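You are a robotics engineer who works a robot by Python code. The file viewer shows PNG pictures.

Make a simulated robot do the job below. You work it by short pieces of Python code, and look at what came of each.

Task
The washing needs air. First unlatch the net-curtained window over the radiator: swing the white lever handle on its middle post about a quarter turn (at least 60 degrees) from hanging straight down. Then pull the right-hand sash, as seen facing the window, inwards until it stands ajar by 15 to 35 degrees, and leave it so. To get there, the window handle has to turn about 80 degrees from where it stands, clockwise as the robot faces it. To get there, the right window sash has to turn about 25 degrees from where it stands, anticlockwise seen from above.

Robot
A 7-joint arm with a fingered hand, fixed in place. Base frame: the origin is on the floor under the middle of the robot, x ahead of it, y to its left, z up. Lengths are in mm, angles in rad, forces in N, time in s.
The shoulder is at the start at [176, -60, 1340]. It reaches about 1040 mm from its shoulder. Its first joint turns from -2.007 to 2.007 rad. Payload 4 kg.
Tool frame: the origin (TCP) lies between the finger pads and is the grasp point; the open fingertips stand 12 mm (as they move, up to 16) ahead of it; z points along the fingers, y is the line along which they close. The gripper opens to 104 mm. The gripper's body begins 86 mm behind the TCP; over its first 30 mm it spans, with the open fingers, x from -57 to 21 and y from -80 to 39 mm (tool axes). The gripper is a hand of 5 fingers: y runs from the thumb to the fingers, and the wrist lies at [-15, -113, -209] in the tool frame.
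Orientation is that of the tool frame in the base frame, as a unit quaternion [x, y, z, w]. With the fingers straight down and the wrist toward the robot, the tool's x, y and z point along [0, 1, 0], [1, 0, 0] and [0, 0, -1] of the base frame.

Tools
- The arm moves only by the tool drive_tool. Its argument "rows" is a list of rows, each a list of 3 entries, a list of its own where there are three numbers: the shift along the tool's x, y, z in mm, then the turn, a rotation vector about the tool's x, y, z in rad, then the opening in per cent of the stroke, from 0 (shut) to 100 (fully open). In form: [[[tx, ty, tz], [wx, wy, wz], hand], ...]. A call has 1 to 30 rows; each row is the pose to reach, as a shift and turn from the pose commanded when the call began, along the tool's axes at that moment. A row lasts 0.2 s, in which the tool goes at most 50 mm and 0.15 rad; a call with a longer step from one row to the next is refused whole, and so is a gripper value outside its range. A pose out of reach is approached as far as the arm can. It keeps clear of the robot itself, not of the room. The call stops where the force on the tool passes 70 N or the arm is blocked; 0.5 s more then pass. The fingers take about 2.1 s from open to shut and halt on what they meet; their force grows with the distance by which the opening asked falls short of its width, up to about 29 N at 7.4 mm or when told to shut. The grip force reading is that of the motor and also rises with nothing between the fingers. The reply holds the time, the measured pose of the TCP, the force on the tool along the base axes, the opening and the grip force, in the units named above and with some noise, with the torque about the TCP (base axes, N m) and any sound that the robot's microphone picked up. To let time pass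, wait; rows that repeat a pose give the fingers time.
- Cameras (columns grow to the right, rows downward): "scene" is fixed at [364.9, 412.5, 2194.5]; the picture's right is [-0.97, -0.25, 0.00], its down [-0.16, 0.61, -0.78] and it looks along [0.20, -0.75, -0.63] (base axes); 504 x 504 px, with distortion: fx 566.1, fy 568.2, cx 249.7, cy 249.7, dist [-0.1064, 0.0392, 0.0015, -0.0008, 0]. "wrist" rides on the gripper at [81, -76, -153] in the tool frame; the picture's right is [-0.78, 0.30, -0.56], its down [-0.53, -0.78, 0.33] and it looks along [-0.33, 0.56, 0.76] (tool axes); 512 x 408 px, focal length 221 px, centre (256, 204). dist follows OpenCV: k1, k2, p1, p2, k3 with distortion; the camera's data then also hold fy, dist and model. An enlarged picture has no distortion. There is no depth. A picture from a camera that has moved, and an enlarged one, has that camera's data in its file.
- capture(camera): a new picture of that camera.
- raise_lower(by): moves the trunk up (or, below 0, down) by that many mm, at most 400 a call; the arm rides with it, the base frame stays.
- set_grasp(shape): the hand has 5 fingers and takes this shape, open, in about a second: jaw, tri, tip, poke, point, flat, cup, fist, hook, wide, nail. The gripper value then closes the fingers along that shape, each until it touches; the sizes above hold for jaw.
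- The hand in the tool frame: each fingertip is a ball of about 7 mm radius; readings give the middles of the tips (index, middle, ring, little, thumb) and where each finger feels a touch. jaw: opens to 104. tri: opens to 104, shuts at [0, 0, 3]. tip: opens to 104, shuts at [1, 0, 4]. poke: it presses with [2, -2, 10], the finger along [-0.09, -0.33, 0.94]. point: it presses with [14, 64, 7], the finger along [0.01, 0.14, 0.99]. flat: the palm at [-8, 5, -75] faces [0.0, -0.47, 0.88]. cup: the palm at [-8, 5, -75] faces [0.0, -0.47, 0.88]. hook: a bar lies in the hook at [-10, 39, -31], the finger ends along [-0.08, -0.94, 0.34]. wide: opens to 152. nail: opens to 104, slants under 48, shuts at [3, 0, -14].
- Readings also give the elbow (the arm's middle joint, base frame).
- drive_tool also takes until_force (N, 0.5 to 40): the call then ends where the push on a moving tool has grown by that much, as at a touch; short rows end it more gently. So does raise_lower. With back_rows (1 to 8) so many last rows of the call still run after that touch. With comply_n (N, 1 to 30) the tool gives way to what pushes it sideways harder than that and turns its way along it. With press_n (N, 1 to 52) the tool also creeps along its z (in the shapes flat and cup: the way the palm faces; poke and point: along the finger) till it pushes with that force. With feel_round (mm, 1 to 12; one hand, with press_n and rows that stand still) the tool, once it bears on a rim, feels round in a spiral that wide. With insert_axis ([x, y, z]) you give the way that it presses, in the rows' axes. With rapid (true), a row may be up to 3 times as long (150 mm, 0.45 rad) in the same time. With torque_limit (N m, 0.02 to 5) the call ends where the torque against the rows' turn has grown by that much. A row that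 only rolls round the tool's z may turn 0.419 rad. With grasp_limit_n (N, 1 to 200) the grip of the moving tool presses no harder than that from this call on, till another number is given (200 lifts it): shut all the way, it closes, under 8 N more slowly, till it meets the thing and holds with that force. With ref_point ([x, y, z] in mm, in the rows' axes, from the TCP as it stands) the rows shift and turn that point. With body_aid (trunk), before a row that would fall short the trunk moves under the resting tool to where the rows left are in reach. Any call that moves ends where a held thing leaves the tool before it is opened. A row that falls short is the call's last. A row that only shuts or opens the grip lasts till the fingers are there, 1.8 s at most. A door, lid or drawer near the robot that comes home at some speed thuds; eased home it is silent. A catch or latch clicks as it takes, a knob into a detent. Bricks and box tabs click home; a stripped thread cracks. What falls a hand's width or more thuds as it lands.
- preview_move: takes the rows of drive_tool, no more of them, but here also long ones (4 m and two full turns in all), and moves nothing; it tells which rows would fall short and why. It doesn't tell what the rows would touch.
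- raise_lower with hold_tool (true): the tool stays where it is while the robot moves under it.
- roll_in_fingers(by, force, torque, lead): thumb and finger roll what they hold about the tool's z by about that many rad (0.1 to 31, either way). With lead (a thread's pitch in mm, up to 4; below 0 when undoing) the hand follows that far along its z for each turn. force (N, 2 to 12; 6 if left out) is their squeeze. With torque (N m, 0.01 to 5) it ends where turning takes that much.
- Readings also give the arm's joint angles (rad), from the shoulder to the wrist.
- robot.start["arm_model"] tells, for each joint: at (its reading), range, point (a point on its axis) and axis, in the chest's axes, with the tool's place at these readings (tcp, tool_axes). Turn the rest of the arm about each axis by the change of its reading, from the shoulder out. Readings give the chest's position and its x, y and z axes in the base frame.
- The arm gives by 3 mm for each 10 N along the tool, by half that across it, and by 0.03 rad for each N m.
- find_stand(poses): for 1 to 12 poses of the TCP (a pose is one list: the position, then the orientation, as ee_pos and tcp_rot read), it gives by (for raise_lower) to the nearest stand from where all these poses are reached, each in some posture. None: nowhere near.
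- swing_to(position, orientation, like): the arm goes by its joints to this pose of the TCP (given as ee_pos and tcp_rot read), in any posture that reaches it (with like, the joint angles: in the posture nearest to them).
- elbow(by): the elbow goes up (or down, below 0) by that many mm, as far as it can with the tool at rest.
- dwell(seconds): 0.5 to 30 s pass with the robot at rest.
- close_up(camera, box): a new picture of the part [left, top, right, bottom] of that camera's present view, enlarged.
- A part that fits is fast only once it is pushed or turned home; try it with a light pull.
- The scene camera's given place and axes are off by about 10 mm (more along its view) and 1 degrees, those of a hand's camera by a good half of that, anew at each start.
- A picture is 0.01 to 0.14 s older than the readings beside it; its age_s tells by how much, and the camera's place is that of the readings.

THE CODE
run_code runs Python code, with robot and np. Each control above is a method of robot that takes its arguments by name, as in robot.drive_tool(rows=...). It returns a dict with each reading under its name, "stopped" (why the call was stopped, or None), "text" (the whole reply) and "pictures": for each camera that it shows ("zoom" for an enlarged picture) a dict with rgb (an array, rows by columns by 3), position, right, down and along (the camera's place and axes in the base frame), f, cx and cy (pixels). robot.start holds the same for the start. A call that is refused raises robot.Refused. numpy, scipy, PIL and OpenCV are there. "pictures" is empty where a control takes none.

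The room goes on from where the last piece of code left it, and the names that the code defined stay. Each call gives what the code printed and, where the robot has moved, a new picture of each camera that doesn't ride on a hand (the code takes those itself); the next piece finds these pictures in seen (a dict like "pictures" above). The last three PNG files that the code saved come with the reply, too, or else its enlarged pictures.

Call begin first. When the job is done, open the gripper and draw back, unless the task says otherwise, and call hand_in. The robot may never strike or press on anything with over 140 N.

Request:
begin()

```text
The code runs in /workdir/runs/start0.
time: 0.0
ee_pos: [441.5, -330.0, 1793.9]
tcp_rot: [0.707, 0.707, 0.0, 0.0]
ft_force: [0.5, -0.1, -1.1]
moment: [-0.01, -0.02, 0.0]
width: 103.2
finger_force: 0.1
shape: jaw
fingertips: [[5.9, 57.3, 2.8], [-11.8, 59.2, 3.9], [-28.0, 59.2, -0.2], [-42.9, 56.8, -18.9], [-0.2, -58.9, 2.1]]
joint angles: [0.7, -0.026, -0.361, 1.016, 0.557, 1.768, -0.845]
elbow: [185.3, -91.1, 1764.7]
trunk travel left (down, up): [-875.0, 35.0]
chest position: [175.3, -0.9, 1338.3]
chest axes: [[1.0, -0.0002, -0.0004], [0.0002, 1.0, 0.0005], [0.0004, -0.0005, 1.0]]
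at 0 s; pictures: scene
```

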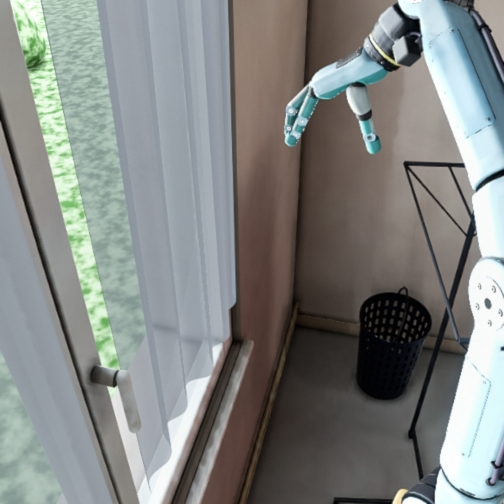

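```python
import numpy as np, json
from PIL import Image
print({k:v for k,v in robot.start.items() if k not in ('pictures','text')})
w=robot.capture(camera='wrist')
p=w['pictures']['wrist']
print({k:v for k,v in p.items() if k!='rgb'})
Image.fromarray(p['rgb']).resize((1024,816)).save('w0.png')
s=robot.capture(camera='scene')['pictures']['scene']
print({k:v for k,v in s.items() if k!='rgb'})
Image.fromarray(s['rgb']).resize((1008,1008),Image.LANCZOS).save('s0.png')
z=robot.close_up(camera='scene',box=[50,320,200,470])
print(z['text'])
Image.fromarray(z['pictures']['zoom']['rgb']).save('z0.png')
```

```text
{'stopped': None, 'time': 0.0, 'ee_pos': [441.5, -330.0, 1793.9], 'tcp_rot': [0.707, 0.707, 0.0, 0.0], 'ft_force': [0.5, -0.1, -1.1], 'moment': [-0.01, -0.02, 0.0], 'width': 103.2, 'finger_force': 0.1, 'shape': 'jaw', 'fingertips': [[5.9, 57.3, 2.8], [-11.8, 59.2, 3.9], [-28.0, 59.2, -0.2], [-42.9, 56.8, -18.9], [-0.2, -58.9, 2.1]], 'joint angles': [0.7, -0.026, -0.361, 1.016, 0.557, 1.768, -0.845], 'elbow': [185.3, -91.1, 1764.7], 'trunk travel left (down, up)': [-875.0, 35.0], 'chest position': [175.3, -0.9, 1338.3], 'chest axes': [[1.0, -0.0002, -0.0004], [0.0002, 1.0, 0.0005], [0.0004, -0.0005, 1.0]], 'arm_model': {'at': [0.7004, -0.02688, -0.36181, 1.01596, 0.55641, 1.76715, -0.84404], 'range': [[-1.95477, 1.95477], [-0.31416, 2.70526], [-2.56563, 2.56563], [0.03491, 2.56563], [-2.86234, 2.86234], [-2.00713, 2.00713], [-3.00197, 3.00197]], 'point': [[-0.5, -59.3, -99.5], [-0.6, -59.3, 0.5], [-3.2, -57.0, 127.6], [10.0, -86.7, 425.3], [47.5, -155.9, 524.8], [150.4, -343.2, 665.1], [192.6, -343.3, 609.2]], 'axis': [[0.0004, -0.0005, -1.0], [0.6446, 0.7645, -0.0001], [-0.0209, 0.0178, 0.9996], [0.8734, 0.4869, 0.0096], [0.4026, -0.7329, 0.5485], [0.5969, 0.6644, 0.4497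], [0.6022, -0.0005, -0.7984]], 'slides': [False, False, False, False, False, False, False], 'tcp': [264.0, -328.4, 455.9], 'tool_axes': [[0.0003, 1.0, -0.0004], [1.0, -0.0003, 0.0004], [0.0004, -0.0004, -1.0]]}}
{'position': array([ 364.5, -246.7, 1946.7]), 'right': array([ 0.2968, -0.7762,  0.5563]), 'down': array([-0.7773, -0.5347, -0.3313]), 'along': array([ 0.5546, -0.3341, -0.7621]), 'f': 221.3, 'cx': 256.0, 'cy': 204.0, 'age_s': 0.047}
{'position': array([ 364.9,  412.5, 2194.5]), 'right': array([-0.9676, -0.2526,  0.    ]), 'down': array([-0.1582,  0.606 , -0.7796]), 'along': array([ 0.1969, -0.7543, -0.6263]), 'f': 566.1, 'cx': 249.7, 'cy': 249.7, 'fy': 568.2, 'dist': array([-0.1064,  0.0392,  0.0015, -0.0008,  0.    ]), 'model': 'radial', 'age_s': 0.073}
3.25 times; it has an f, cx and cy of its own
at 0 s; pictures: w0.png, s0.png, z0.png
```

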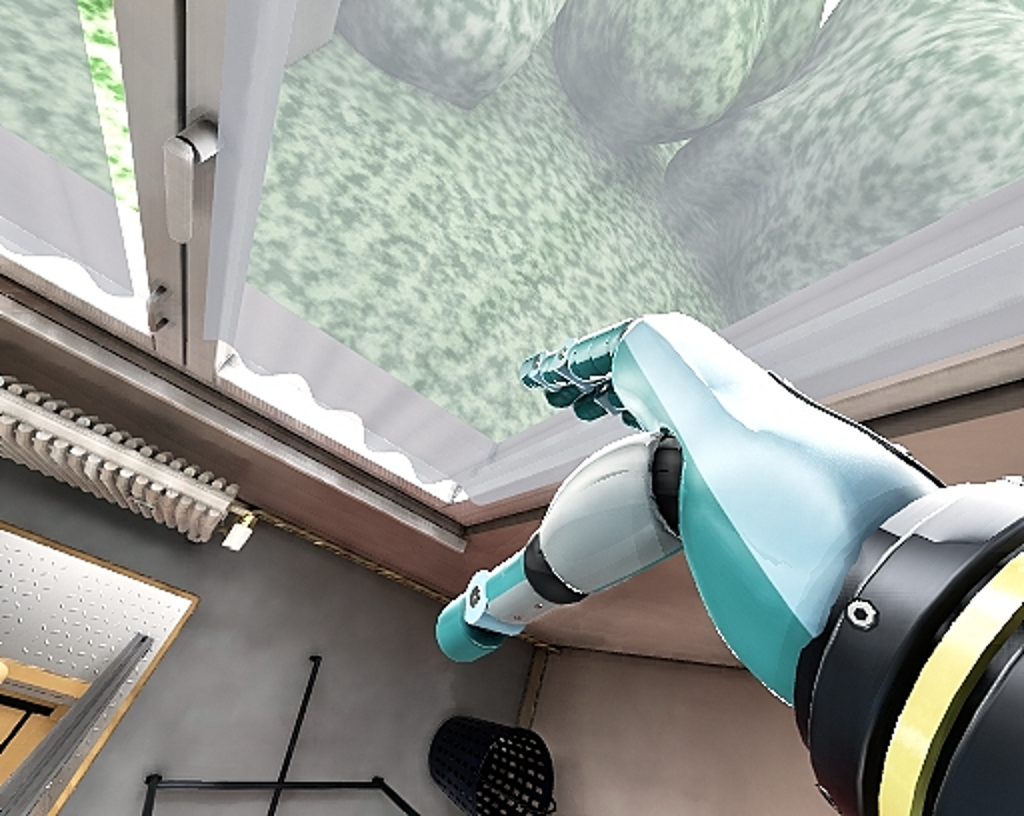

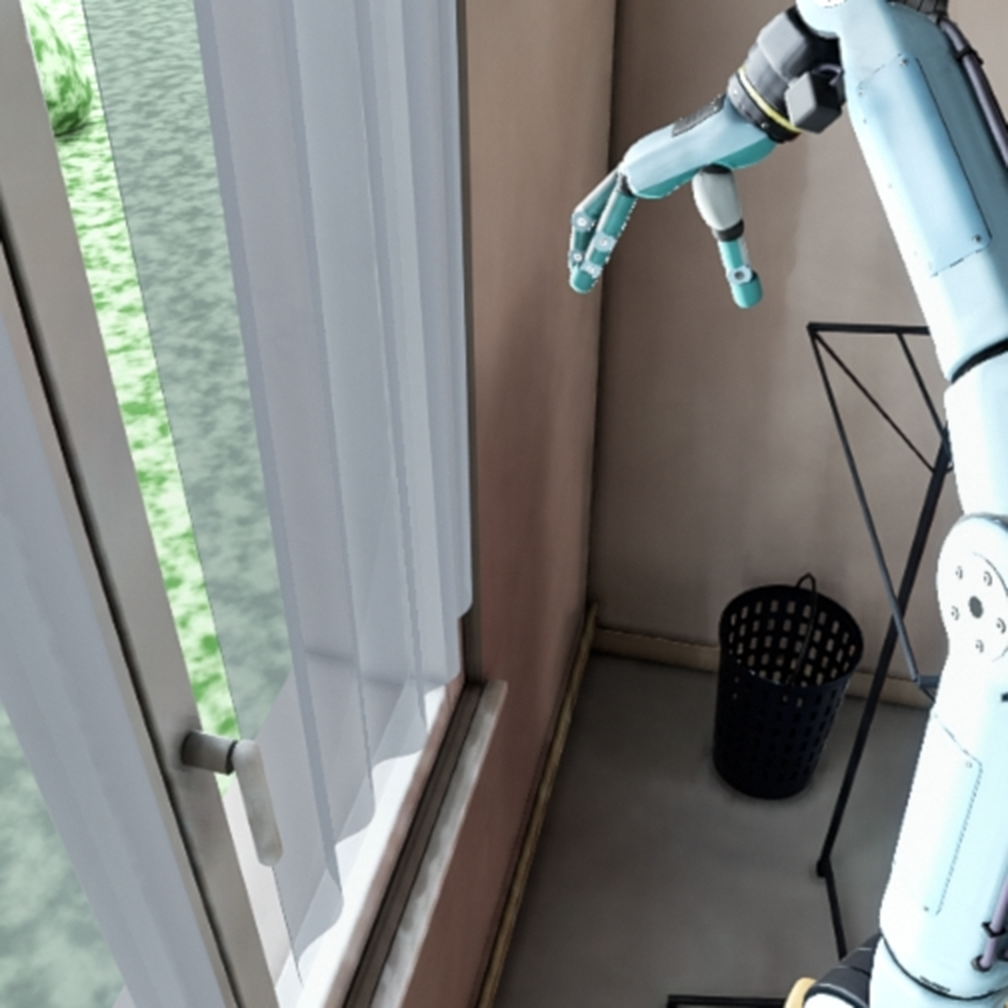

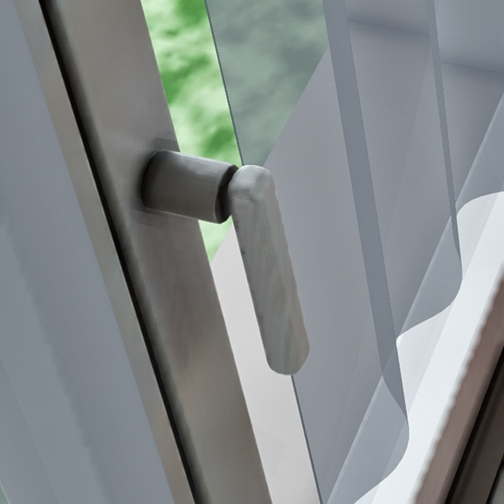

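```python
import cv2
from scipy.spatial.transform import Rotation as Rot
np.set_printoptions(precision=3,suppress=True)
def ray(p,u,v):
    if 'dist' in p and p['dist'] is not None:
        K=np.array([[p['f'],0,p['cx']],[0,p.get('fy',p['f']),p['cy']],[0,0,1]])
        x,y=cv2.undistortPoints(np.array([[[u,v]]],float),K,np.array(p['dist'],float))[0,0]
    else:
        x=(u-p['cx'])/p['f'];y=(v-p['cy'])/p.get('fy',p['f'])
    d=np.array(p['right'])*x+np.array(p['down'])*y+np.array(p['along'])
    return np.array(p['position'],float),d/np.linalg.norm(d)
def tri(*rays):
    A=np.zeros((3,3));b=np.zeros(3)
    for o,d in rays:
        M=np.eye(3)-np.outer(d,d);A+=M;b+=M@o
    X=np.linalg.solve(A,b)
    return X,[float(np.linalg.norm(np.cross(X-o,d))) for o,d in rays]
def proj(p,X):
    X=np.atleast_2d(X)-np.array(p['position'])
    c=np.stack([X@np.array(p['right']),X@np.array(p['down']),X@np.array(p['along'])],1)
    x=c[:,0]/c[:,2];y=c[:,1]/c[:,2]
    if 'dist' in p and p['dist'] is not None:
        k1,k2,p1,p2,k3=p['dist'];r2=x*x+y*y
        f=1+k1*r2+k2*r2**2+k3*r2**3
        x,y=x*f+2*p1*x*y+p2*(r2+2*x*x),y*f+p1*(r2+2*y*y)+2*p2*x*y
    return np.stack([p['cx']+p['f']*x,p['cy']+p.get('fy',p['f'])*y],1)
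def plane(r,ax,val):
    o,d=r;return o+d*(val-o[ax])/d[ax]
W0=p;S0=s;Z0=z['pictures']['zoom']
zw=robot.close_up(camera='wrist',box=[50,30,150,130])['pictures']['zoom']
Image.fromarray(zw['rgb']).save('zw.png')
print({k:v for k,v in zw.items() if k!='rgb'},zw['rgb'].shape)
print('lever top',tri(ray(W0,179/2,150/2),ray(Z0,252,183)))
print('lever bottom',tri(ray(W0,180/2,236/2),ray(Z0,289,365)))
print('base',tri(ray(W0,205/2,132/2),ray(Z0,155,180)))
print('sill corner',tri(ray(W0,466/2,548/2),ray(S0,506/2,682/2)))
print('frame corner',tri(ray(W0,466/2,528/2),ray(S0,480/2,682/2)))
```

```text
{'position': array([ 364.5, -246.7, 1946.7]), 'right': array([ 0.297, -0.776,  0.556]), 'down': array([-0.777, -0.535, -0.331]), 'along': array([ 0.555, -0.334, -0.762]), 'f': 903.0, 'cx': 892.5, 'cy': 709.9, 'age_s': 0.047} (408, 512, 3)
lever top (array([ 664.711,  -30.278, 1565.808]), [1.8775815820453734, 1.8775815820454558])
lever bottom (array([ 665.807,  -26.405, 1438.93 ]), [4.468775247503211, 4.468775247503199])
base (array([ 707.567,  -25.164, 1558.816]), [0.2674739898440859, 0.2674739898441313])
sill corner (array([ 660.119, -712.773,  916.734]), [13.557792187549628, 13.557792187549788])
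frame corner (array([ 692.605, -679.064,  946.263]), [15.58664785458287, 15.586647854582724])
at 0 s; pictures: zw.png
```

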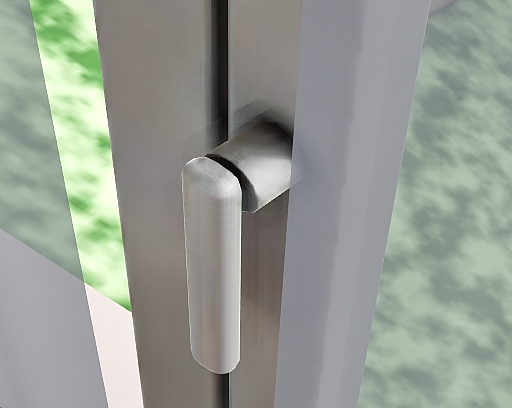

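```python
from scipy.optimize import least_squares
AM=robot.start['arm_model']
q_at=np.array(AM['at']);RNG=np.array(AM['range']);PT=np.array(AM['point']);AX=np.array(AM['axis']);AX/=np.linalg.norm(AX,axis=1)[:,None]
TCP0=np.array(AM['tcp']);TA0=np.array(AM['tool_axes']).T
CH0=np.array(robot.start['chest position'])
def fk(q,chest=CH0):
    R=np.eye(3);t=np.zeros(3);pts=[]
    for i in range(7):
        pts.append(R@PT[i]+t+chest)
        Ri=Rot.from_rotvec(AX[i]*(q[i]-q_at[i])).as_matrix()
        t=R@(PT[i]-Ri@PT[i])+t;R=R@Ri
    return R@TCP0+t+chest,R@TA0,np.array(pts)
def ik(P,R,q0,chest=CH0,w=0.5):
    def f(q):
        p_,r_,_=fk(q,chest)
        return np.r_[p_-P,300*Rot.from_matrix(r_@R.T).as_rotvec(),w*(q-q0)]
    s=least_squares(f,np.clip(q0,RNG[:,0]+.021,RNG[:,1]-.021),bounds=(RNG[:,0]+.02,RNG[:,1]-.02),max_nfev=60)
    return s.x,np.linalg.norm(s.fun[:6])
print(fk(np.array(robot.start['joint angles'])))
print('rack',tri(ray(W0,378/2,781/2),ray(S0,812/2,328/2)))
print('rack foot',tri(ray(W0,316/2,659/2),ray(S0,825/2,868/2)), plane(ray(W0,316/2,659/2),2,0),plane(ray(S0,825/2,868/2),2,0))
def Rx(a):return Rot.from_rotvec([a,0,0]).as_matrix()
def Ry(a):return Rot.from_rotvec([0,a,0]).as_matrix()
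def Rz(a):return Rot.from_rotvec([0,0,a]).as_matrix()
piv=np.array([665,-28,1558.]);hinge=np.array([705,-660,0.])
RA=np.array([[0,0,1],[0,-1,0],[1,0,0]],float).T  # x up,y right
RB=np.array([[0,0,-1],[0,1,0],[1,0,0]],float).T  # x down,y left
def path(R0,r):
    P0=piv+[0,0,-r];out=[(P0-[100,0,0],R0),(P0,R0)]
    for a in np.radians([20,40,60,80]):out.append((piv+Rx(a)@(P0-piv),Rx(a)@R0))
    P1,R1=out[-1]
    for b in np.radians([8,16,25]):out.append((hinge+Rz(b)@(P1-hinge),Rz(b)@R1))
    P2,R2=out[-1];out.append((P2-60*R2[:,2],R2))
    return out
for nm,R0,r in (('A',RA,60),('B',RB,90)):
    ps=path(R0,r)
    print(nm,robot.find_stand(poses=[list(map(float,np.r_[P,Rot.from_matrix(R).as_quat()])) for P,R in ps])['text'])
```

```text
(array([ 439.889, -329.029, 1793.844]), array([[-0.002,  1.   , -0.   ],
       [ 1.   ,  0.002,  0.   ],
       [ 0.   , -0.   , -1.   ]]), array([[ 174.8  ,  -60.2  , 1238.8  ],
       [ 174.7  ,  -60.2  , 1338.8  ],
       [ 172.185,  -57.973, 1465.903],
       [ 185.625,  -87.821, 1763.577],
       [ 223.279, -157.034, 1863.01 ],
       [ 326.505, -344.291, 2003.128],
       [ 368.658, -344.236, 1947.193]]))
rack (array([ 332.5  , -319.518, 1788.354]), [7.009350444303124, 7.009350444303036])
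rack foot (array([ 266.063, -444.024, 1031.376]), [89.06311676099484, 89.06311676099476]) [ 335.79  -724.452    0.   ] [   19.551 -1147.489     0.   ]
A by: None
B by: None
at 0 s; pictures: scene
```

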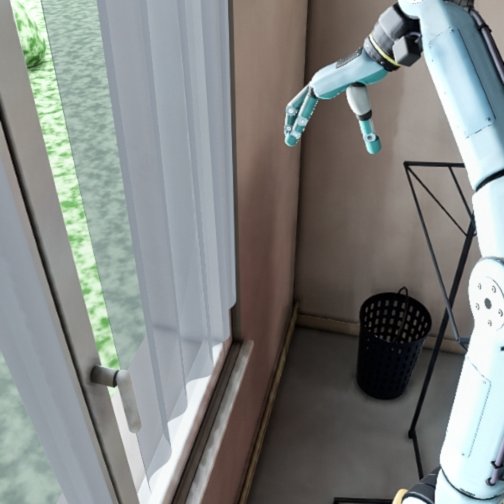

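```python
import time
def pl(P,R):return list(map(float,np.r_[P,Rot.from_matrix(R).as_quat()]))
for nm,R0,r in (('A',RA,60),('B',RB,90)):
    ps=path(R0,r)
    print(nm,[robot.find_stand(poses=[pl(P,R)])['text'] for P,R in ps])
rng=np.random.default_rng(0)
t0=time.time()
for nm,R0,r in (('A',RA,60),('B',RB,90)):
  ps=path(R0,r)
  for dz in (0,-250,-500):
    ch=CH0+[0,0,dz]
    best=[]
    for k in range(8):
        q=rng.uniform(RNG[:,0],RNG[:,1]);qs=[];es=[]
        for P,R in ps:
            q,e=ik(P,R,q,ch);qs.append(q);es.append(e)
        best.append((sum(es),np.array(es),np.array(qs)))
    best.sort(key=lambda x:x[0])
    print(nm,dz,best[0][1].round(0));print(best[0][2][[1,5,8]])
print(time.time()-t0)
```

```text
A ['by: -600.0', 'by: 0.0', 'by: 0.0', 'by: 0.0', 'by: 0.0', 'by: 0.0', 'by: 0.0', 'by: None', 'by: None', 'by: None']
B ['by: -600.0', 'by: 0.0', 'by: -100.0', 'by: -100.0', 'by: -100.0', 'by: -100.0', 'by: None', 'by: None', 'by: None', 'by: -600.0']
A 0 [ 33.   0.   0.   0.   0.   0.   0.  77. 126. 130.]
[[-1.417  1.748 -2.171  2.454  1.957  0.659  0.927]
 [-1.536  1.201 -2.3    2.182  1.471  1.195  2.119]
 [-0.946  0.764 -2.546  2.546  1.081  1.987  0.679]]
A -250 [  0.   0.   0.   0.   0.   0.  29. 121. 177. 203.]
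[[ 1.19   0.596  2.236  1.986  1.117 -1.793  0.018]
 [ 0.817  0.702  2.355  1.478  1.599 -1.821  0.848]
 [ 1.935  0.582  2.546  1.203  2.842 -1.716 -0.224]]
A -500 [ 0.  0.  0.  0. 31. 55. 30. 16. 16. 26.]
[[-0.063 -0.082  0.357  1.137 -1.282  1.148  2.576]
 [-0.663  0.416 -2.258  0.23   1.547  1.778  2.982]
 [-0.528 -0.211 -0.27   0.388  0.002  1.987  2.855]]
B 0 [ 56.   0.   8.  19.  19.   6.  99. 153. 150. 157.]
[[ 1.497  1.243  1.932  2.515  0.334 -0.422 -2.982]
 [ 0.94   0.932  1.636  2.546 -0.203 -1.719 -1.293]
 [ 1.935  1.743  2.546  2.546 -0.553  0.205 -0.513]]
B -250 [ 12.   0.   0.   0.   0.   0.   0.  68. 128. 131.]
[[-1.228  0.782 -2.307  2.033 -0.99  -1.828  0.112]
 [-1.777  0.832 -2.251  2.151 -0.163 -0.95   0.837]
 [-1.212  0.991 -2.546  2.518 -0.109 -1.987  1.845]]
B -500 [ 12.   0.   0.   0.   0.   3.  48. 107. 104.  88.]
[[ 0.395 -0.132  0.088  1.192  1.246  1.036 -2.538]
 [ 0.762 -0.294  0.684  1.397  2.842  0.27  -2.785]
 [ 1.386 -0.294  0.     1.161  2.264  1.629 -0.997]]
59.73361277580261
at 0 s; pictures: scene
```

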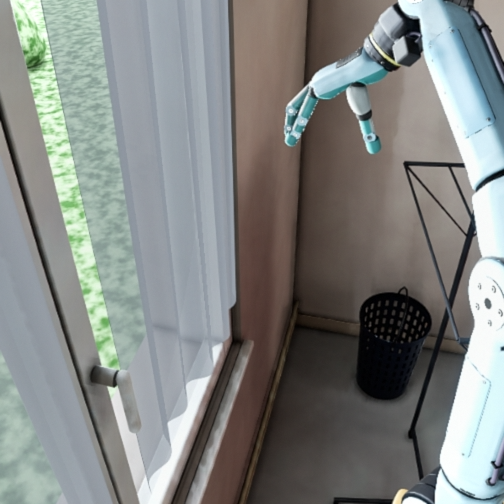

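```python
def rod(a,t):
    K=np.array([[0,-a[2],a[1]],[a[2],0,-a[0]],[-a[1],a[0],0]]);return np.eye(3)+np.sin(t)*K+(1-np.cos(t))*K@K
KS=[np.array([[0,-a[2],a[1]],[a[2],0,-a[0]],[-a[1],a[0],0]]) for a in AX];K2=[k@k for k in KS];I3=np.eye(3)
def fkj(q,chest):
    R=I3;t=np.zeros(3);pts=np.empty((7,3));axs=np.empty((7,3));d=q-q_at;s=np.sin(d);c=1-np.cos(d)
    for i in range(7):
        pts[i]=R@PT[i]+t;axs[i]=R@AX[i]
        R=R@(I3+s[i]*KS[i]+c[i]*K2[i]);t=pts[i]-R@PT[i]
    P=R@TCP0+t
    J=np.vstack([np.cross(axs,P-pts).T,300*axs.T])
    return P+chest,R@TA0,pts+chest,J
MID=RNG.mean(1);HALF=(RNG[:,1]-RNG[:,0])/2
def ik2(P,R,q,chest,n=30,ns=0.15):
    q=q.copy()
    for k in range(n):
        p_,r_,_,J=fkj(q,chest)
        e=np.r_[P-p_,300*cv2.Rodrigues(R@r_.T)[0].ravel()]
        en=np.linalg.norm(e)
        if en<0.5 and k>3:break
        if en>150:e=e*150/en
        Ji=J.T@np.linalg.inv(J@J.T+np.eye(6)*(100 if en>5 else 4))
        m=(q-MID)/HALF
        dq=Ji@e+((np.eye(7)-Ji@J)@(-ns*m**5) if k<n-8 else 0)
        q=np.clip(q+dq,RNG[:,0]+.02,RNG[:,1]-.02)
    return q,en
def margin(q):return np.min(np.minimum(q-RNG[:,0],RNG[:,1]-q))
def sols(P,R,ch,n=10):
    out=[]
    for k in range(n):
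        q,e=ik2(P,R,rng.uniform(RNG[:,0],RNG[:,1])*.8,ch,40)
        if e<2 and all(np.abs(q-o).max()>.4 for o in out):out.append(q)
    return out
def follow(ps,q,ch):
    qs=[q]
    for P,R in ps[1:]:
        q,e=ik2(P,R,q,ch,20)
        if e>2 or np.abs(q-qs[-1]).max()>.9:return None
        qs.append(q)
    return np.array(qs)
t0=time.time();res=[]
for nm,R00,r in (('A',RA,70),('B',RB,80)):
  for th in (-50,-30,0,30,50):   # + : fingers point down
    R0=Ry(np.radians(th))@R00
    ps=path(R0,r)[1:9]
    for dz in (0,-150,-300,-450,-600):
        ch=CH0+[0,0,dz];b1=-1;b2=-1
        for q in sols(*ps[0],ch,6):
            qs=follow(ps,q,ch)
            if qs is not None:b2=max(b2,min(map(margin,qs)))
            qs=follow(ps[:5],q,ch)
            if qs is not None:b1=max(b1,min(map(margin,qs)))
        if b1>0:print(nm,th,dz,'turn %.2f all %.2f'%(b1,b2))
print(time.time()-t0)
```

```text
A -50 0 turn 0.25 all -1.00
A -50 -150 turn 0.19 all -1.00
A -50 -300 turn 0.14 all -1.00
A -30 0 turn 0.12 all -1.00
A -30 -150 turn 0.24 all -1.00
A -30 -300 turn 0.04 all -1.00
A 0 0 turn 0.10 all -1.00
A 0 -150 turn 0.02 all -1.00
A 0 -300 turn 0.13 all -1.00
A 30 0 turn 0.30 all -1.00
A 30 -150 turn 0.23 all -1.00
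A 30 -300 turn 0.28 all -1.00
A 50 0 turn 0.21 all -1.00
A 50 -150 turn 0.11 all -1.00
A 50 -300 turn 0.31 all -1.00
B -50 0 turn 0.11 all -1.00
B -50 -150 turn 0.10 all -1.00
B -50 -300 turn 0.14 all -1.00
B -50 -450 turn 0.11 all -1.00
B -50 -600 turn 0.20 all -1.00
B -30 -150 turn 0.08 all -1.00
B -30 -300 turn 0.07 all -1.00
B -30 -450 turn 0.21 all -1.00
B -30 -600 turn 0.24 all -1.00
B 0 -150 turn 0.17 all -1.00
B 0 -300 turn 0.09 all -1.00
B 0 -450 turn 0.03 all -1.00
B 30 0 turn 0.08 all -1.00
B 30 -150 turn 0.30 all -1.00
B 30 -300 turn 0.31 all -1.00
B 30 -450 turn 0.27 all -1.00
B 50 0 turn 0.24 all -1.00
B 50 -150 turn 0.38 all -1.00
B 50 -300 turn 0.27 all -1.00
7.951790809631348
at 0 s; pictures: none, as the robot has not moved
```

```python
t0=time.time()
def path2(R1,P1,bs=(0,6,12,18,25,27)):
    return [(hinge+Rz(b)@(P1-hinge),Rz(b)@R1) for b in np.radians(bs)]
for nm,R00 in (('A',RA),('B',RB)):
 for ph in (-70,-50,-30,0,30,50,70): # + fingers point down
  for th in (-30,0,30,50):
    R1=Ry(np.radians(ph))@Rx(np.pi/2)@Ry(np.radians(th))@R00
    ps=path2(R1,piv+[0,70,0])
    o=[]
    for dz in (0,-150,-300,-450,-600,-750):
        ch=CH0+[0,0,dz];b2=-1
        for q in sols(*ps[-1],ch,5):
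            qs=follow(ps[::-1],q,ch)
            if qs is not None:b2=max(b2,min(map(margin,qs)))
        if b2>0:o.append((dz,round(float(b2),2)))
    if o:print(nm,'ph',ph,'th',th,o)
print(time.time()-t0)
```

```text
A ph -70 th 50 [(-600, 0.16)]
A ph -50 th 30 [(-600, 0.03)]
B ph -70 th -30 [(-300, 0.04)]
B ph -70 th 0 [(-300, 0.12)]
B ph -70 th 30 [(-150, 0.06), (-300, 0.26), (-450, 0.02)]
B ph -70 th 50 [(0, 0.08), (-150, 0.13), (-300, 0.03), (-450, 0.08)]
B ph -50 th 30 [(-300, 0.03), (-600, 0.02)]
B ph -50 th 50 [(-150, 0.14), (-300, 0.04), (-450, 0.15)]
B ph -30 th 30 [(-300, 0.04)]
B ph -30 th 50 [(-150, 0.03), (-300, 0.02), (-450, 0.11), (-600, 0.18)]
B ph 0 th 30 [(-600, 0.05)]
B ph 0 th 50 [(-150, 0.02), (-600, 0.19)]
B ph 30 th 50 [(-450, 0.02)]
36.74096131324768
at 0 s; pictures: none, as the robot has not moved
```

```python
t0=time.time()
for nm,R00 in (('A',RA),('B',RB)):
 print(nm,'cols th -60,-30,0,20,40,60,80')
 for ph in (-60,-40,-20,0,20,40,60,80):
  o=[]
  for th in (-60,-30,0,20,40,60,80):
    R1=Ry(np.radians(ph))@Rx(np.pi/2)@Ry(np.radians(th))@R00
    ps=path2(R1,piv+[0,70,0],(0,12,24))
    o.append(robot.find_stand(poses=[pl(*x) for x in ps])['text'][4:].rjust(7))
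  print(str(ph).rjust(4),*o)
print(time.time()-t0)
```

```text
A cols th -60,-30,0,20,40,60,80
 -60    None    None    None    None    None    None     0.0
 -40    None    None    None    None    None     0.0     0.0
 -20    None    None    None    None    None     0.0     0.0
   0    None    None    None    None    None    None     0.0
  20    None    None    None    None    None    None     0.0
  40    None    None    None    None    None     0.0     0.0
  60     0.0    None    None     0.0  -100.0    None     0.0
  80    None    None    None    None     0.0     0.0     0.0
B cols th -60,-30,0,20,40,60,80
 -60  -200.0    None    None  -300.0  -100.0     0.0     0.0
 -40  -200.0    None    None    None  -200.0     0.0     0.0
 -20    None    None    None    None  -200.0  -100.0     0.0
   0    None    None    None    None  -200.0  -100.0     0.0
  20    None    None    None    None  -100.0  -100.0     0.0
  40    None    None    None    None  -500.0     0.0     0.0
  60    None    None    None    None    None     0.0     0.0
  80    None    None    None    None     0.0     0.0     0.0
17.11776304244995
at 0 s; pictures: scene
```

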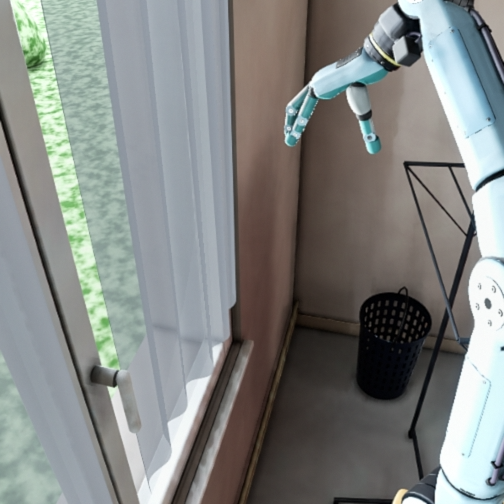

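```python
ST={'r':robot.start}
def cur():
    r=ST['r'];return np.array(r['ee_pos']),Rot.from_quat(r['tcp_rot']).as_matrix()
def show(r):
    ST['r']=r
    print('stop',r['stopped'],'t',r['time'],'pos',r['ee_pos'],'F',r['ft_force'],'M',r['moment'],'w',r['width'],r['finger_force'],'\n q',r['joint angles'],'elb',r['elbow'],'chest',r['chest position'])
def rows_to(poses,hand,base=None,step=40,astep=0.12):
    P0,R0=base if base else cur();rows=[];Pa,Ra=P0,R0
    for P,R in poses:
        rv=Rot.from_matrix(Ra.T@R).as_rotvec()
        n=max(1,int(np.ceil(max(np.linalg.norm(P-Pa)/step,np.linalg.norm(rv)/astep))))
        for k in range(1,n+1):
            Pk=Pa+(P-Pa)*k/n;Rk=Ra@Rot.from_rotvec(rv*k/n).as_matrix()
            rows.append([(R0.T@(Pk-P0)).tolist(),Rot.from_matrix(R0.T@Rk).as_rotvec().tolist(),hand])
        Pa,Ra=P,R
    return rows
def wpic(name,sc=2):
    p=robot.capture(camera='wrist')['pictures']['wrist']
    Image.fromarray(p['rgb']).resize((512*sc,408*sc),Image.LANCZOS).save(name);return p
for zz in (800,1000,1200):print(plane(ray(S0,406,163),2,zz))
P,R=cur()
rows=rows_to([(P,Rz(-1.0)@R)],100)
print(robot.preview_move(rows=rows)['text'])
rows=rows_to([(P,Ry(0.6)@R)],100)
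print(robot.preview_move(rows=rows)['text'])
rows=rows_to([(P,Rz(1.2)@R)],100)
print(robot.preview_move(rows=rows)['text'])
```

```text
[  229.935 -2119.498   800.   ]
[  249.291 -1756.357  1000.   ]
[  268.648 -1393.216  1200.   ]
every row is in reach
fingertips at the last pose, as now bent (base frame): [[477.0, -375.0, 1792.0], [463.0, -385.0, 1791.0], [449.0, -394.0, 1795.0], [435.0, -401.0, 1814.0], [409.0, -280.0, 1793.0]]
would fall short: row 3, 4, 5 (row 3: joint 6 at its end (1 is at the shoulder); short by 0.0 mm and 0.105 rad; no clear posture reaches the last pose from here; it does with the tool turned by [-0.314, -0.367, 0.209] rad about the base axes; with body_aid the robot looks for a place from which the rows are in reach)
fingertips at the last pose, as now bent (base frame): [[487.0, -323.0, 1760.0], [487.0, -340.0, 1759.0], [489.0, -357.0, 1762.0], [498.0, -372.0, 1779.0], [391.0, -329.0, 1827.0]]
would fall short: row 7, 8, 9, 10, 11 (row 7: joint 6 at its end (1 is at the shoulder); short by 2.0 mm and 0.052 rad; no clear posture reaches the last pose from here; it does with the tool turned by [-0.192, -0.489, 0.0] rad about the base axes; with body_aid the robot looks for a place from which the rows are in reach)
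fingertips at the last pose, as now bent (base frame): [[456.0, -273.0, 1792.0], [472.0, -278.0, 1791.0], [488.0, -284.0, 1795.0], [501.0, -292.0, 1814.0], [419.0, -384.0, 1793.0]]
at 0 s; pictures: scene
```

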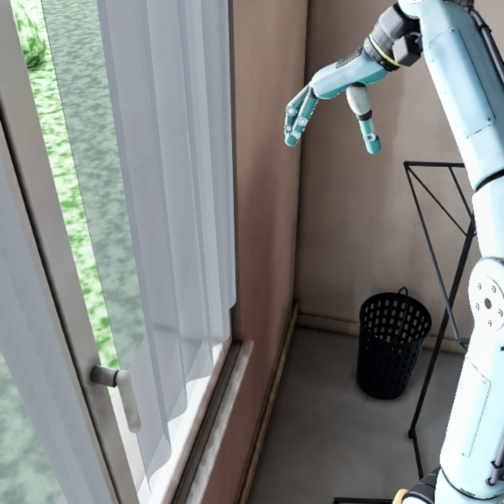

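```python
r=robot.raise_lower(by=-200);show(r);print(r['chest axes'],r['trunk travel left (down, up)'])
W1=wpic('w1.png')
P,R=cur()
show(robot.drive_tool(rows=rows_to([(P,Rz(-1.0)@R)],100)))
W2=wpic('w2.png')
```

```text
stop None t 3.0 pos [441.8, -329.1, 1596.0] F [-0.3, -0.2, -0.1] M [0.04, 0.01, 0.0] w 103.2 0.0 
 q [0.578, -0.073, -0.531, 1.052, 0.55, 1.796, -0.888] elb [204.4, -81.0, 1563.7] chest [213.3, -0.5, 1139.8]
[[1.0, 0.0, -0.0006], [0.0, 1.0, 0.0005], [0.0006, -0.0005, 1.0]] [-675.0, 235.0]
stop None t 5.7 pos [441.7, -329.0, 1596.0] F [0.3, -1.2, -0.2] M [-0.01, 0.01, 0.02] w 103.2 0.2 
 q [0.691, -0.216, -0.113, 1.197, -0.134, 1.524, 0.15] elb [169.8, -30.3, 1562.1] chest [213.3, -0.3, 1139.9]
at 6 s; pictures: scene, w1.png, w2.png
```

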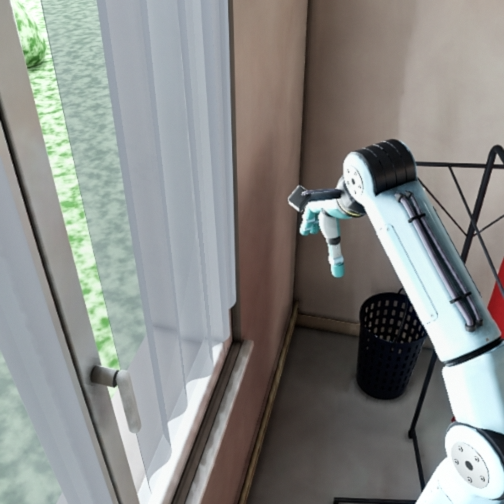

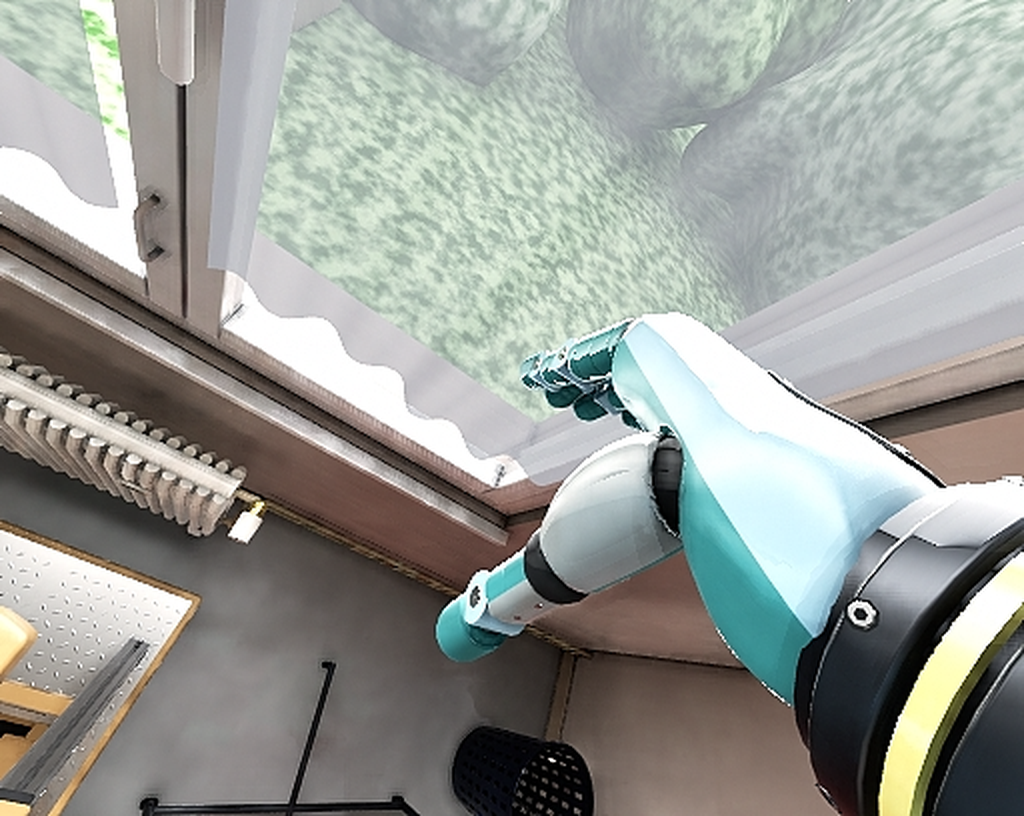

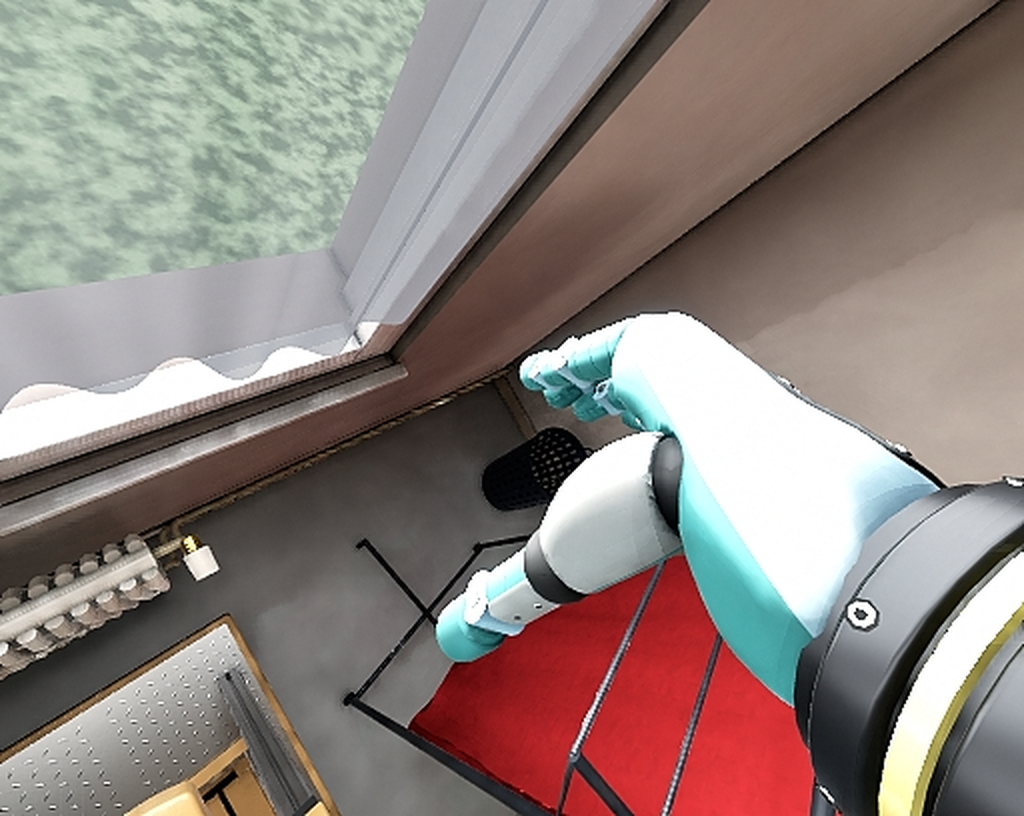

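```python
print('rack near corner',tri(ray(W0,150/2,779/2),ray(W1,148/2,803/2),ray(W2,349/2,700/2)))
print('rack 2',tri(ray(W0,378/2,781/2),ray(W1,399/2,801/2),ray(W2,477/2,547/2)))
print('lever bottom',tri(ray(W0,180/2,238/2),ray(W1,178/2,78/2),ray(Z0,289,365)))
print('frame corner',tri(ray(W0,466/2,528/2),ray(W1,508/2,519/2),ray(W2,390/2,356/2),ray(S0,480/2,682/2)))
print('sill corner',tri(ray(W0,466/2,550/2),ray(W1,507/2,544/2),ray(W2,408/2,374/2),ray(S0,506/2,682/2)))
print('gap bottom',tri(ray(W0,186/2,364/2),ray(W1,185/2,316/2)))
print('curtain corner',tri(ray(W0,204/2,338/2),ray(W1,209/2,267/2)))
def chest(dz):return np.array([np.interp(-dz,[0,100,200,300,400,600],[175,197,213,222,225,210]),-0.5,1339+dz])
def fullpath(R0,r,a1=80,b1=24):
    P0=piv+[0,0,-r];out=[(P0,R0)]
    for a in np.radians(np.linspace(0,a1,7)[1:]):out.append((piv+Rx(a)@(P0-piv),Rx(a)@R0))
    P1,R1=out[-1]
    for b in np.radians(np.linspace(0,b1,9)[1:]):out.append((hinge+Rz(b)@(P1-hinge),Rz(b)@R1))
    return out
t0=time.time()
for th in (35,45,55):
 for a1 in (70,85):
  for dz in (-100,-200,-300):
    ps=fullpath(Ry(np.radians(th))@RB,75,a1);ch=chest(dz)
    for q in sols(*ps[-1],ch,12):
        qs=[q]
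        for P,R in ps[::-1][1:]:
            q,e=ik2(P,R,q,ch,20)
            if e>2 or np.abs(q-qs[-1]).max()>.9:break
            qs.append(q)
        print(th,a1,dz,len(qs),'/',len(ps),qs[0],qs[-1],round(min(map(margin,qs)),2))
print(time.time()-t0)
```

```text
rack near corner (array([ -69.271, -442.365,   26.699]), [6.775183543301382, 0.6809567683165992, 6.09433471520792])
rack 2 (array([   55.745, -1145.311,   -22.187]), [3.773946188561327, 3.3554530999585843, 3.2945151463315097])
lever bottom (array([ 667.256,  -28.433, 1435.791]), [3.178433261011515, 2.759961010520743, 4.700144154795342])
frame corner (array([ 697.096, -677.154,  950.633]), [10.386782006088811, 3.1662636167862397, 8.696654544182092, 20.984251109850472])
sill corner (array([ 662.745, -716.99 ,  911.39 ]), [8.774091270439744, 2.70831856814562, 4.217496567945933, 14.830995702389519])
gap bottom (array([733.423,  12.429, 930.564]), [0.3639391471337212, 0.3639391471336109])
curtain corner (array([ 697.843,  -42.254, 1171.682]), [1.050200527824713, 1.0502005278245024])
35 70 -100 1 / 15 [ 1.935  1.588  2.528  2.54   0.712  0.334 -1.576] [ 1.935  1.588  2.528  2.54   0.712  0.334 -1.576] 0.02
35 70 -100 1 / 15 [ 0.118  1.523 -2.476  2.539 -1.522  1.92   0.57 ] [ 0.118  1.523 -2.476  2.539 -1.522  1.92   0.57 ] 0.03
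45 70 -100 2 / 15 [ 0.028  1.521 -2.436  2.468 -1.449  1.938  0.592] [ 0.055  1.63  -2.532  2.472 -1.53   1.85   0.48 ] 0.03
45 70 -100 15 / 15 [ 1.801  1.615  2.513  2.469  0.469  0.436 -1.296] [ 1.702  0.688  2.158  1.916 -0.203  0.72  -1.462] 0.05
55 70 -100 15 / 15 [ 1.93   1.406  2.329  2.401  0.86   0.765 -1.643] [ 1.692  0.559  2.053  1.797  0.009  0.896 -1.543] 0.02
55 70 -100 3 / 15 [-0.031  1.541 -2.418  2.401 -1.374  1.914  0.618] [-0.033  1.693 -2.546  2.386 -1.534  1.839  0.397] 0.02
55 70 -100 3 / 15 [-0.06   1.515 -2.399  2.401  1.761 -1.955 -2.515] [-0.043  1.686 -2.541  2.386  1.605 -1.853 -2.744] 0.02
55 70 -100 15 / 15 [ 1.615  1.677  2.545  2.401  0.201  0.523 -0.98 ] [ 1.554  0.707  2.096  1.797 -0.268  0.921 -1.306] 0.02
55 70 -200 15 / 15 [ 1.928  1.284  2.499  2.205  0.903  0.773 -1.461] [ 1.648  0.54   2.135  1.535 -0.047  1.13  -1.408] 0.03
55 85 -100 10 / 15 [-0.134  1.534 -2.359  2.508 -1.574  1.899  0.722] [-0.322  1.793 -2.535  2.162 -2.151  1.866 -0.292] 0.03
55 85 -100 5 / 15 [ 0.124  1.747 -2.542  2.508  1.633 -1.534 -2.43 ] [-0.216  1.814 -2.546  2.429  1.25  -1.723 -2.889] 0.02
55 85 -100 15 / 15 [ 1.914  1.461  2.315  2.508 -1.906 -0.646  1.266] [ 1.932  0.356  2.06   1.796 -2.766 -0.945  1.286] 0.02
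55 85 -200 1 / 15 [-0.122  1.323 -2.501  2.322  1.369 -1.898 -2.438] [-0.122  1.323 -2.501  2.322  1.369 -1.898 -2.438] 0.06
3.1055471897125244
at 6 s; pictures: none, as the robot has not moved
```

```python
Pz,Rzero,ptz,Jz=fkj(np.zeros(7),np.zeros(3))
print(Pz,Rzero,ptz,Jz[3:].T/300,sep='\n')
```

```text
[  34.25   -43.749 1035.88 ]
[[ 0.    -0.799  0.602]
 [ 1.     0.001  0.   ]
 [-0.001  0.602  0.799]]
[[ -0.5   -59.3   -99.5  ]
 [ -0.554 -59.327   0.5  ]
 [ -0.578 -59.197 127.647]
 [ 39.336 -59.128 424.445]
 [ -0.74  -59.047 544.815]
 [ -0.911 -58.843 800.459]
 [ -1.004 -58.822 870.499]]
[[ 0.    -0.    -1.   ]
 [ 0.     1.    -0.   ]
 [-0.     0.001  1.   ]
 [ 0.     1.    -0.001]
 [-0.     0.001  1.   ]
 [ 0.     1.    -0.001]
 [-0.     0.001  1.   ]]
at 6 s; pictures: none, as the robot has not moved
```

```python
SH=np.array([-0.55,-59.3,0.5]);U=np.array([40,0,424.]);V=np.array([-40,0,376.]);WT=np.array([-15,-113,-209.])
PSI=np.linspace(-np.pi,np.pi,120,endpoint=False)
def bRy(a):return Rot.from_rotvec(np.outer(a,[0,1,0])).as_matrix()
def zyz(M,s):
    b=s*np.arccos(np.clip(M[:,2,2],-1,1))
    return np.arctan2(s*M[:,1,2],s*M[:,0,2]),b,np.arctan2(s*M[:,2,1],-s*M[:,2,0])
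Q4=np.linspace(0.22,2.8,400);D4=np.linalg.norm(U+bRy(Q4)@V,axis=1)
def aik(P,R,ch):
    Wr=P+R@WT-ch-SH;d=np.linalg.norm(Wr)
    if d>D4[0]:return np.zeros((0,7))
    q4=np.interp(-d,-D4,Q4);w0=U+Ry(q4)@V
    Ra=Rz(np.arctan2(Wr[1],Wr[0]))@Ry(np.arccos(Wr[2]/d)-np.arctan2(w0[0],w0[2]))
    M=Rot.from_rotvec(np.outer(PSI,Wr/d)).as_matrix()@Ra
    N=(M@Ry(q4)).transpose(0,2,1)@(R@Rzero.T);out=[]
    for s in (1,-1):
        a,b,c=zyz(M,s)
        for t in (1,-1):
            e,f,g=zyz(N,t)
            out.append(np.stack([-a,b,c,np.full(len(a),q4),e,f,g],1))
    return np.concatenate(out)
def margins(Q):return np.minimum(Q-RNG[:,0],RNG[:,1]-Q).min(1)
def best(P,R,ch):
    Q=aik(P,R,ch)
    if not len(Q):return -9,None
    m=margins(Q);i=m.argmax();return m[i],Q[i]
print(best(*cur(),np.array(ST['r']['chest position'])))
for nm,R00 in (('A',RA),('B',RB)):
 print(nm,'th',(0,20,35,45,55,65,75))
 for ph in (-60,-40,-20,0,20,40,60,80):
  o=[]
  for th in (0,20,35,45,55,65,75):
    R1=Ry(np.radians(ph))@Rx(np.radians(82))@Ry(np.radians(th))@R00
    P,R=path2(R1,piv+[0,50,-7],(24,))[0]
    m=max((best(P,R,chest(dz))[0],dz) for dz in range(30,-800,-40))
    o.append('%5.2f(%4d)'%m)
  print(str(ph).rjust(4),*o)
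```

```text
(np.float64(0.11689569033195424), array([-0.716,  0.444, -2.449,  1.196,  0.686,  1.687, -0.413]))
A th (0, 20, 35, 45, 55, 65, 75)
 -60  0.04(-690)  0.23(-690)  0.23(-650)  0.21(-610)  0.25(-610)  0.21(-570)  0.20(-530)
 -40  0.06(-610)  0.22(-610)  0.15(-570)  0.18(-570)  0.09(-530)  0.07(  30)  0.12(  30)
 -20  0.03(-530)  0.10(-530)  0.04(-490)  0.02(-490)  0.03(  30)  0.09(  30)  0.14(  30)
   0 -0.03(-450) -0.03(-450) -0.06(-410) -0.02(  30)  0.05(  30)  0.12(  30)  0.20(  30)
  20 -0.09(-370) -0.11(-330) -0.05(  30)  0.04(  30)  0.12(  30)  0.20(  30)  0.28(  30)
  40 -0.18(-250) -0.08(  30)  0.04(  30)  0.13(  30)  0.23(  30)  0.26(  30)  0.22(  30)
  60 -0.03(  30)  0.08(  30)  0.13(  30)  0.15(  30)  0.13(  30)  0.13(  30)  0.15(  30)
  80  0.18(  30)  0.04(  30) -0.02(  30)  0.02(  30)  0.08(  30)  0.13(  30)  0.19(  30)
B th (0, 20, 35, 45, 55, 65, 75)
 -60  0.19(-770)  0.36(-770)  0.56(-690)  0.52(-650)  0.49(-650)  0.50(-570)  0.50(-570)
 -40  0.12(-770)  0.18(-730)  0.37(-690)  0.52(-690)  0.59(-650)  0.55(-610)  0.55(-570)
 -20  0.09(-730)  0.36(-730)  0.54(-690)  0.53(-650)  0.49(-650)  0.46(-610)  0.43(-570)
   0  0.25(-690)  0.21(-650)  0.38(-650)  0.39(-610)  0.38(-610)  0.49(-610)  0.37(-570)
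  20  0.26(-610)  0.18(-570)  0.26(-570)  0.29(-570)  0.28(-570)  0.31(-570)  0.38(-570)
  40  0.24(-530)  0.13(-490)  0.25(-530)  0.25(-530)  0.24(-530)  0.24(-530)  0.35(-570)
  60  0.11(-450)  0.10(-450)  0.09(-450)  0.11(  30)  0.31(-490)  0.22(-490)  0.42(-530)
  80  0.03(-370)  0.01(-370)  0.07(  30)  0.14(-410)  0.18(  30)  0.24(-450)  0.33(-490)
at 6 s; pictures: none, as the robot has not moved
```

```python
def dp(seq,maxstep=0.45):
    # seq: (P,R,chest); maximise the least margin
    prev=None;back=[];Qs=[]
    for P,R,ch in seq:
        Q=aik(P,R,ch)
        if len(Q):Q=Q[margins(Q)>0]
        if not len(Q):return -1,len(Qs)
        m=margins(Q)
        if prev is None:val=m+0.02*m;back.append(None);acc=m.copy();mn=m.copy()
        else:
            D=np.abs(Q[:,None]-prev[None]).max(2)
            S=np.where(D<maxstep,np.minimum(mn[None],m[:,None])+0.01*(acc[None]-2*D),-99)
            j=S.argmax(1);ok=S.max(1)>-50
            if not ok.any():return -1,len(Qs)
            acc=(acc[j]+m-2*D[np.arange(len(Q)),j])[ok];mn=np.minimum(mn[j],m)[ok];Q=Q[ok];back.append(j[ok])
        prev=Q;Qs.append(Q)
    i=(mn+0.01*acc).argmax();v=mn[i];out=[]
    for k in range(len(Qs)-1,-1,-1):
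        out.append(Qs[k][i])
        if k:i=back[k][i]
    return v,np.array(out[::-1])
def plan(th,ph,r,dz1,dz2,a1=82,b1=24):
    R0=Rz(np.radians(ph))@Ry(np.radians(th))@RB   # ph<0: after the turn the fingers point up
    P0=piv+[0,0,-r];seq=[(P0-70*R0[:,2],R0,chest(dz1)),(P0-35*R0[:,2],R0,chest(dz1)),(P0,R0,chest(dz1))]
    for a in np.radians(np.linspace(0,a1,9)[1:]):seq.append((piv+Rx(a)@(P0-piv),Rx(a)@R0,chest(dz1)))
    P1,R1,_=seq[-1]
    for d in np.linspace(dz1,dz2,8)[1:]:seq.append((P1,R1,chest(d)))
    for b in np.radians(np.linspace(0,b1,13)[1:]):seq.append((hinge+Rz(b)@(P1-hinge),Rz(b)@R1,chest(dz2)))
    P2,R2,_=seq[-1]
    for d in (20,40):seq.append((P2-d*R2[:,2],R2,chest(dz2)))
    return seq
print((Rx(np.pi/2)@Rz(.3)@RB)[:,2])
t0=time.time()
for th in (0,15,30):
 for ph in (0,15):
  o=[]
  for dz1 in (-350,-450):
   for dz2 in (-620,-660,-700):
    v,q=dp(plan(th,ph,75,dz1,dz2));o.append('%.2f'%v if v>0 else 'x%d'%q)
  print(th,ph,o)
print(time.time()-t0)
```

```text
[0.955 0.    0.296]
0 0 ['x0', 'x0', 'x0', 'x0', 'x0', 'x0']
0 15 ['x21', 'x22', 'x17', 'x21', 'x22', 'x17']
15 0 ['x0', 'x0', 'x0', 'x7', 'x7', 'x7']
15 15 ['x22', 'x23', 'x17', 'x23', 'x27', 'x17']
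30 0 ['0.02', 'x17', 'x16', '0.10', 'x17', 'x16']
30 15 ['0.03', '0.09', 'x17', '0.03', '0.13', 'x16']
1.5460638999938965
at 6 s; pictures: none, as the robot has not moved
```

```python
v,qs=dp(plan(30,15,75,-450,-660));print(v);print(qs)
R0=Rz(np.radians(15))@Ry(np.radians(30))@RB
Pv=np.array([550,-50,1530.])
for dz in (-200,-300,-400,-450):
    Q=aik(Pv,R0,chest(dz));m=margins(Q);Q=Q[m>0.1]
    print(dz,len(Q));print(Q[::3])
```

```text
0.1315568083689141
[[ 1.095  0.377  1.91   0.446 -0.02   1.687 -1.618]
 [ 1.157  0.388  1.872  0.574  0.06   1.586 -1.67 ]
 [ 1.151  0.396  1.811  0.652  0.101  1.511 -1.714]
 [ 1.375  0.441  1.997  0.873  0.216  1.28  -1.682]
 [ 1.505  0.487  2.106  1.046  0.333  1.071 -1.675]
 [ 1.582  0.53   2.179  1.191  0.464  0.871 -1.697]
 [ 1.554  0.616  2.26   1.317  0.474  0.644 -1.67 ]
 [ 1.423  0.746  2.353  1.424  0.248  0.385 -1.486]
 [ 1.33   0.826  2.402  1.514  0.024  0.152 -1.263]
 [ 1.284  0.853  2.413  1.586  0.027 -0.071 -1.217]
 [ 1.255  0.85   2.404  1.638 -0.059 -0.292 -1.056]
 [ 1.228  0.805  2.4    1.532  0.004 -0.232 -1.105]
 [ 1.16   0.78   2.406  1.417  0.269 -0.175 -1.4  ]
 [ 1.119  0.729  2.387  1.291  0.557 -0.116 -1.679]
 [ 1.124  0.634  2.312  1.148  0.783 -0.024 -1.813]
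 [ 1.145  0.5    2.153  0.981  0.901  0.112 -1.747]
 [ 1.06   0.374  1.89   0.777  0.88   0.248 -1.528]
 [ 0.634  0.332  1.442  0.439  0.567  0.395 -1.143]
 [ 0.88   0.258  1.451  0.562  0.992  0.422 -1.324]
 [ 1.125  0.166  1.409  0.646  1.4    0.521 -1.437]
 [ 1.114  0.022  0.96   0.71   1.847  0.711 -1.43 ]
 [ 1.147 -0.047  0.795  0.761  2.021  0.822 -1.382]
 [ 1.036 -0.087  0.576  0.803  2.108  0.901 -1.336]
 [ 1.082 -0.124  0.503  0.836  2.198  0.983 -1.279]
 [ 1.054 -0.147  0.396  0.863  2.255  1.049 -1.228]
 [ 1.081 -0.166  0.332  0.883  2.32   1.117 -1.169]
 [ 1.027 -0.176  0.226  0.897  2.354  1.169 -1.121]
 [ 1.002 -0.181  0.142  0.905  2.395  1.221 -1.068]
 [ 0.993 -0.183  0.07   0.908  2.441  1.272 -1.011]
 [ 0.987 -0.179 -0.     0.906  2.489  1.319 -0.952]
 [ 0.953 -0.171 -0.079  0.912  2.507  1.355 -0.928]
 [ 1.029 -0.158 -0.09   0.914  2.562  1.4   -0.886]]
-200 0
[]
-300 0
[]
-400 22
[[ 1.829  0.475  2.41   0.963  0.169  1.475 -1.678]
 [ 1.72   0.52   2.455  0.963  0.025  1.467 -1.601]
 [ 0.311 -0.135 -0.248  0.963  1.211  1.838 -2.11 ]
 [-0.12  -0.162 -0.533  0.963  1.081  1.768 -2.078]
 [-0.43  -0.202 -0.697  0.963  0.951  1.703 -2.037]
 [ 0.311 -0.135 -0.248  0.963 -1.931 -1.838  1.031]
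 [-0.12  -0.162 -0.533  0.963 -2.06  -1.768  1.064]
 [-0.43  -0.202 -0.697  0.963 -2.19  -1.703  1.105]]
-450 76
[[ 1.115  0.081  0.62   0.502  1.235  1.901 -1.844]
 [ 1.378  0.108  1.034  0.502  1.088  1.863 -1.826]
 [ 1.493  0.142  1.301  0.502  0.943  1.828 -1.804]
 [ 1.533  0.178  1.493  0.502  0.798  1.797 -1.776]
 [ 1.533  0.215  1.646  0.502  0.653  1.769 -1.745]
 [ 1.511  0.252  1.777  0.502  0.508  1.747 -1.71 ]
 [ 1.475  0.287  1.895  0.502  0.363  1.729 -1.672]
 [ 1.429  0.321  2.005  0.502  0.217  1.718 -1.632]
 [ 1.378  0.354  2.108  0.502  0.072  1.712 -1.59 ]
 [ 1.321  0.384  2.208  0.502 -0.074  1.712 -1.549]
 [ 1.261  0.413  2.306  0.502 -0.22   1.718 -1.507]
 [ 1.198  0.439  2.402  0.502 -0.365  1.73  -1.467]
 [ 1.115  0.081  0.62   0.502 -1.907 -1.901  1.298]
 [ 1.378  0.108  1.034  0.502 -2.053 -1.863  1.315]
 [ 1.493  0.142  1.301  0.502 -2.199 -1.828  1.338]
 [ 1.533  0.178  1.493  0.502 -2.344 -1.797  1.365]
 [ 1.533  0.215  1.646  0.502 -2.489 -1.769  1.397]
 [ 1.511  0.252  1.777  0.502 -2.634 -1.747  1.432]
 [ 1.177  0.447  2.433  0.502  2.728 -1.735  1.687]
 [-1.763 -0.108 -2.107  0.502  1.088  1.863 -1.826]
 [-1.648 -0.142 -1.84   0.502  0.943  1.828 -1.804]
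 [-1.608 -0.178 -1.648  0.502  0.798  1.797 -1.776]
 [-1.83  -0.098 -2.224  0.502 -2.005 -1.876  1.309]
 [-1.675 -0.131 -1.918  0.502 -2.15  -1.84   1.33 ]
 [-1.616 -0.166 -1.707  0.502 -2.295 -1.807  1.356]
 [-1.605 -0.203 -1.543  0.502 -2.44  -1.778  1.386]]
at 6 s; pictures: none, as the robot has not moved
```

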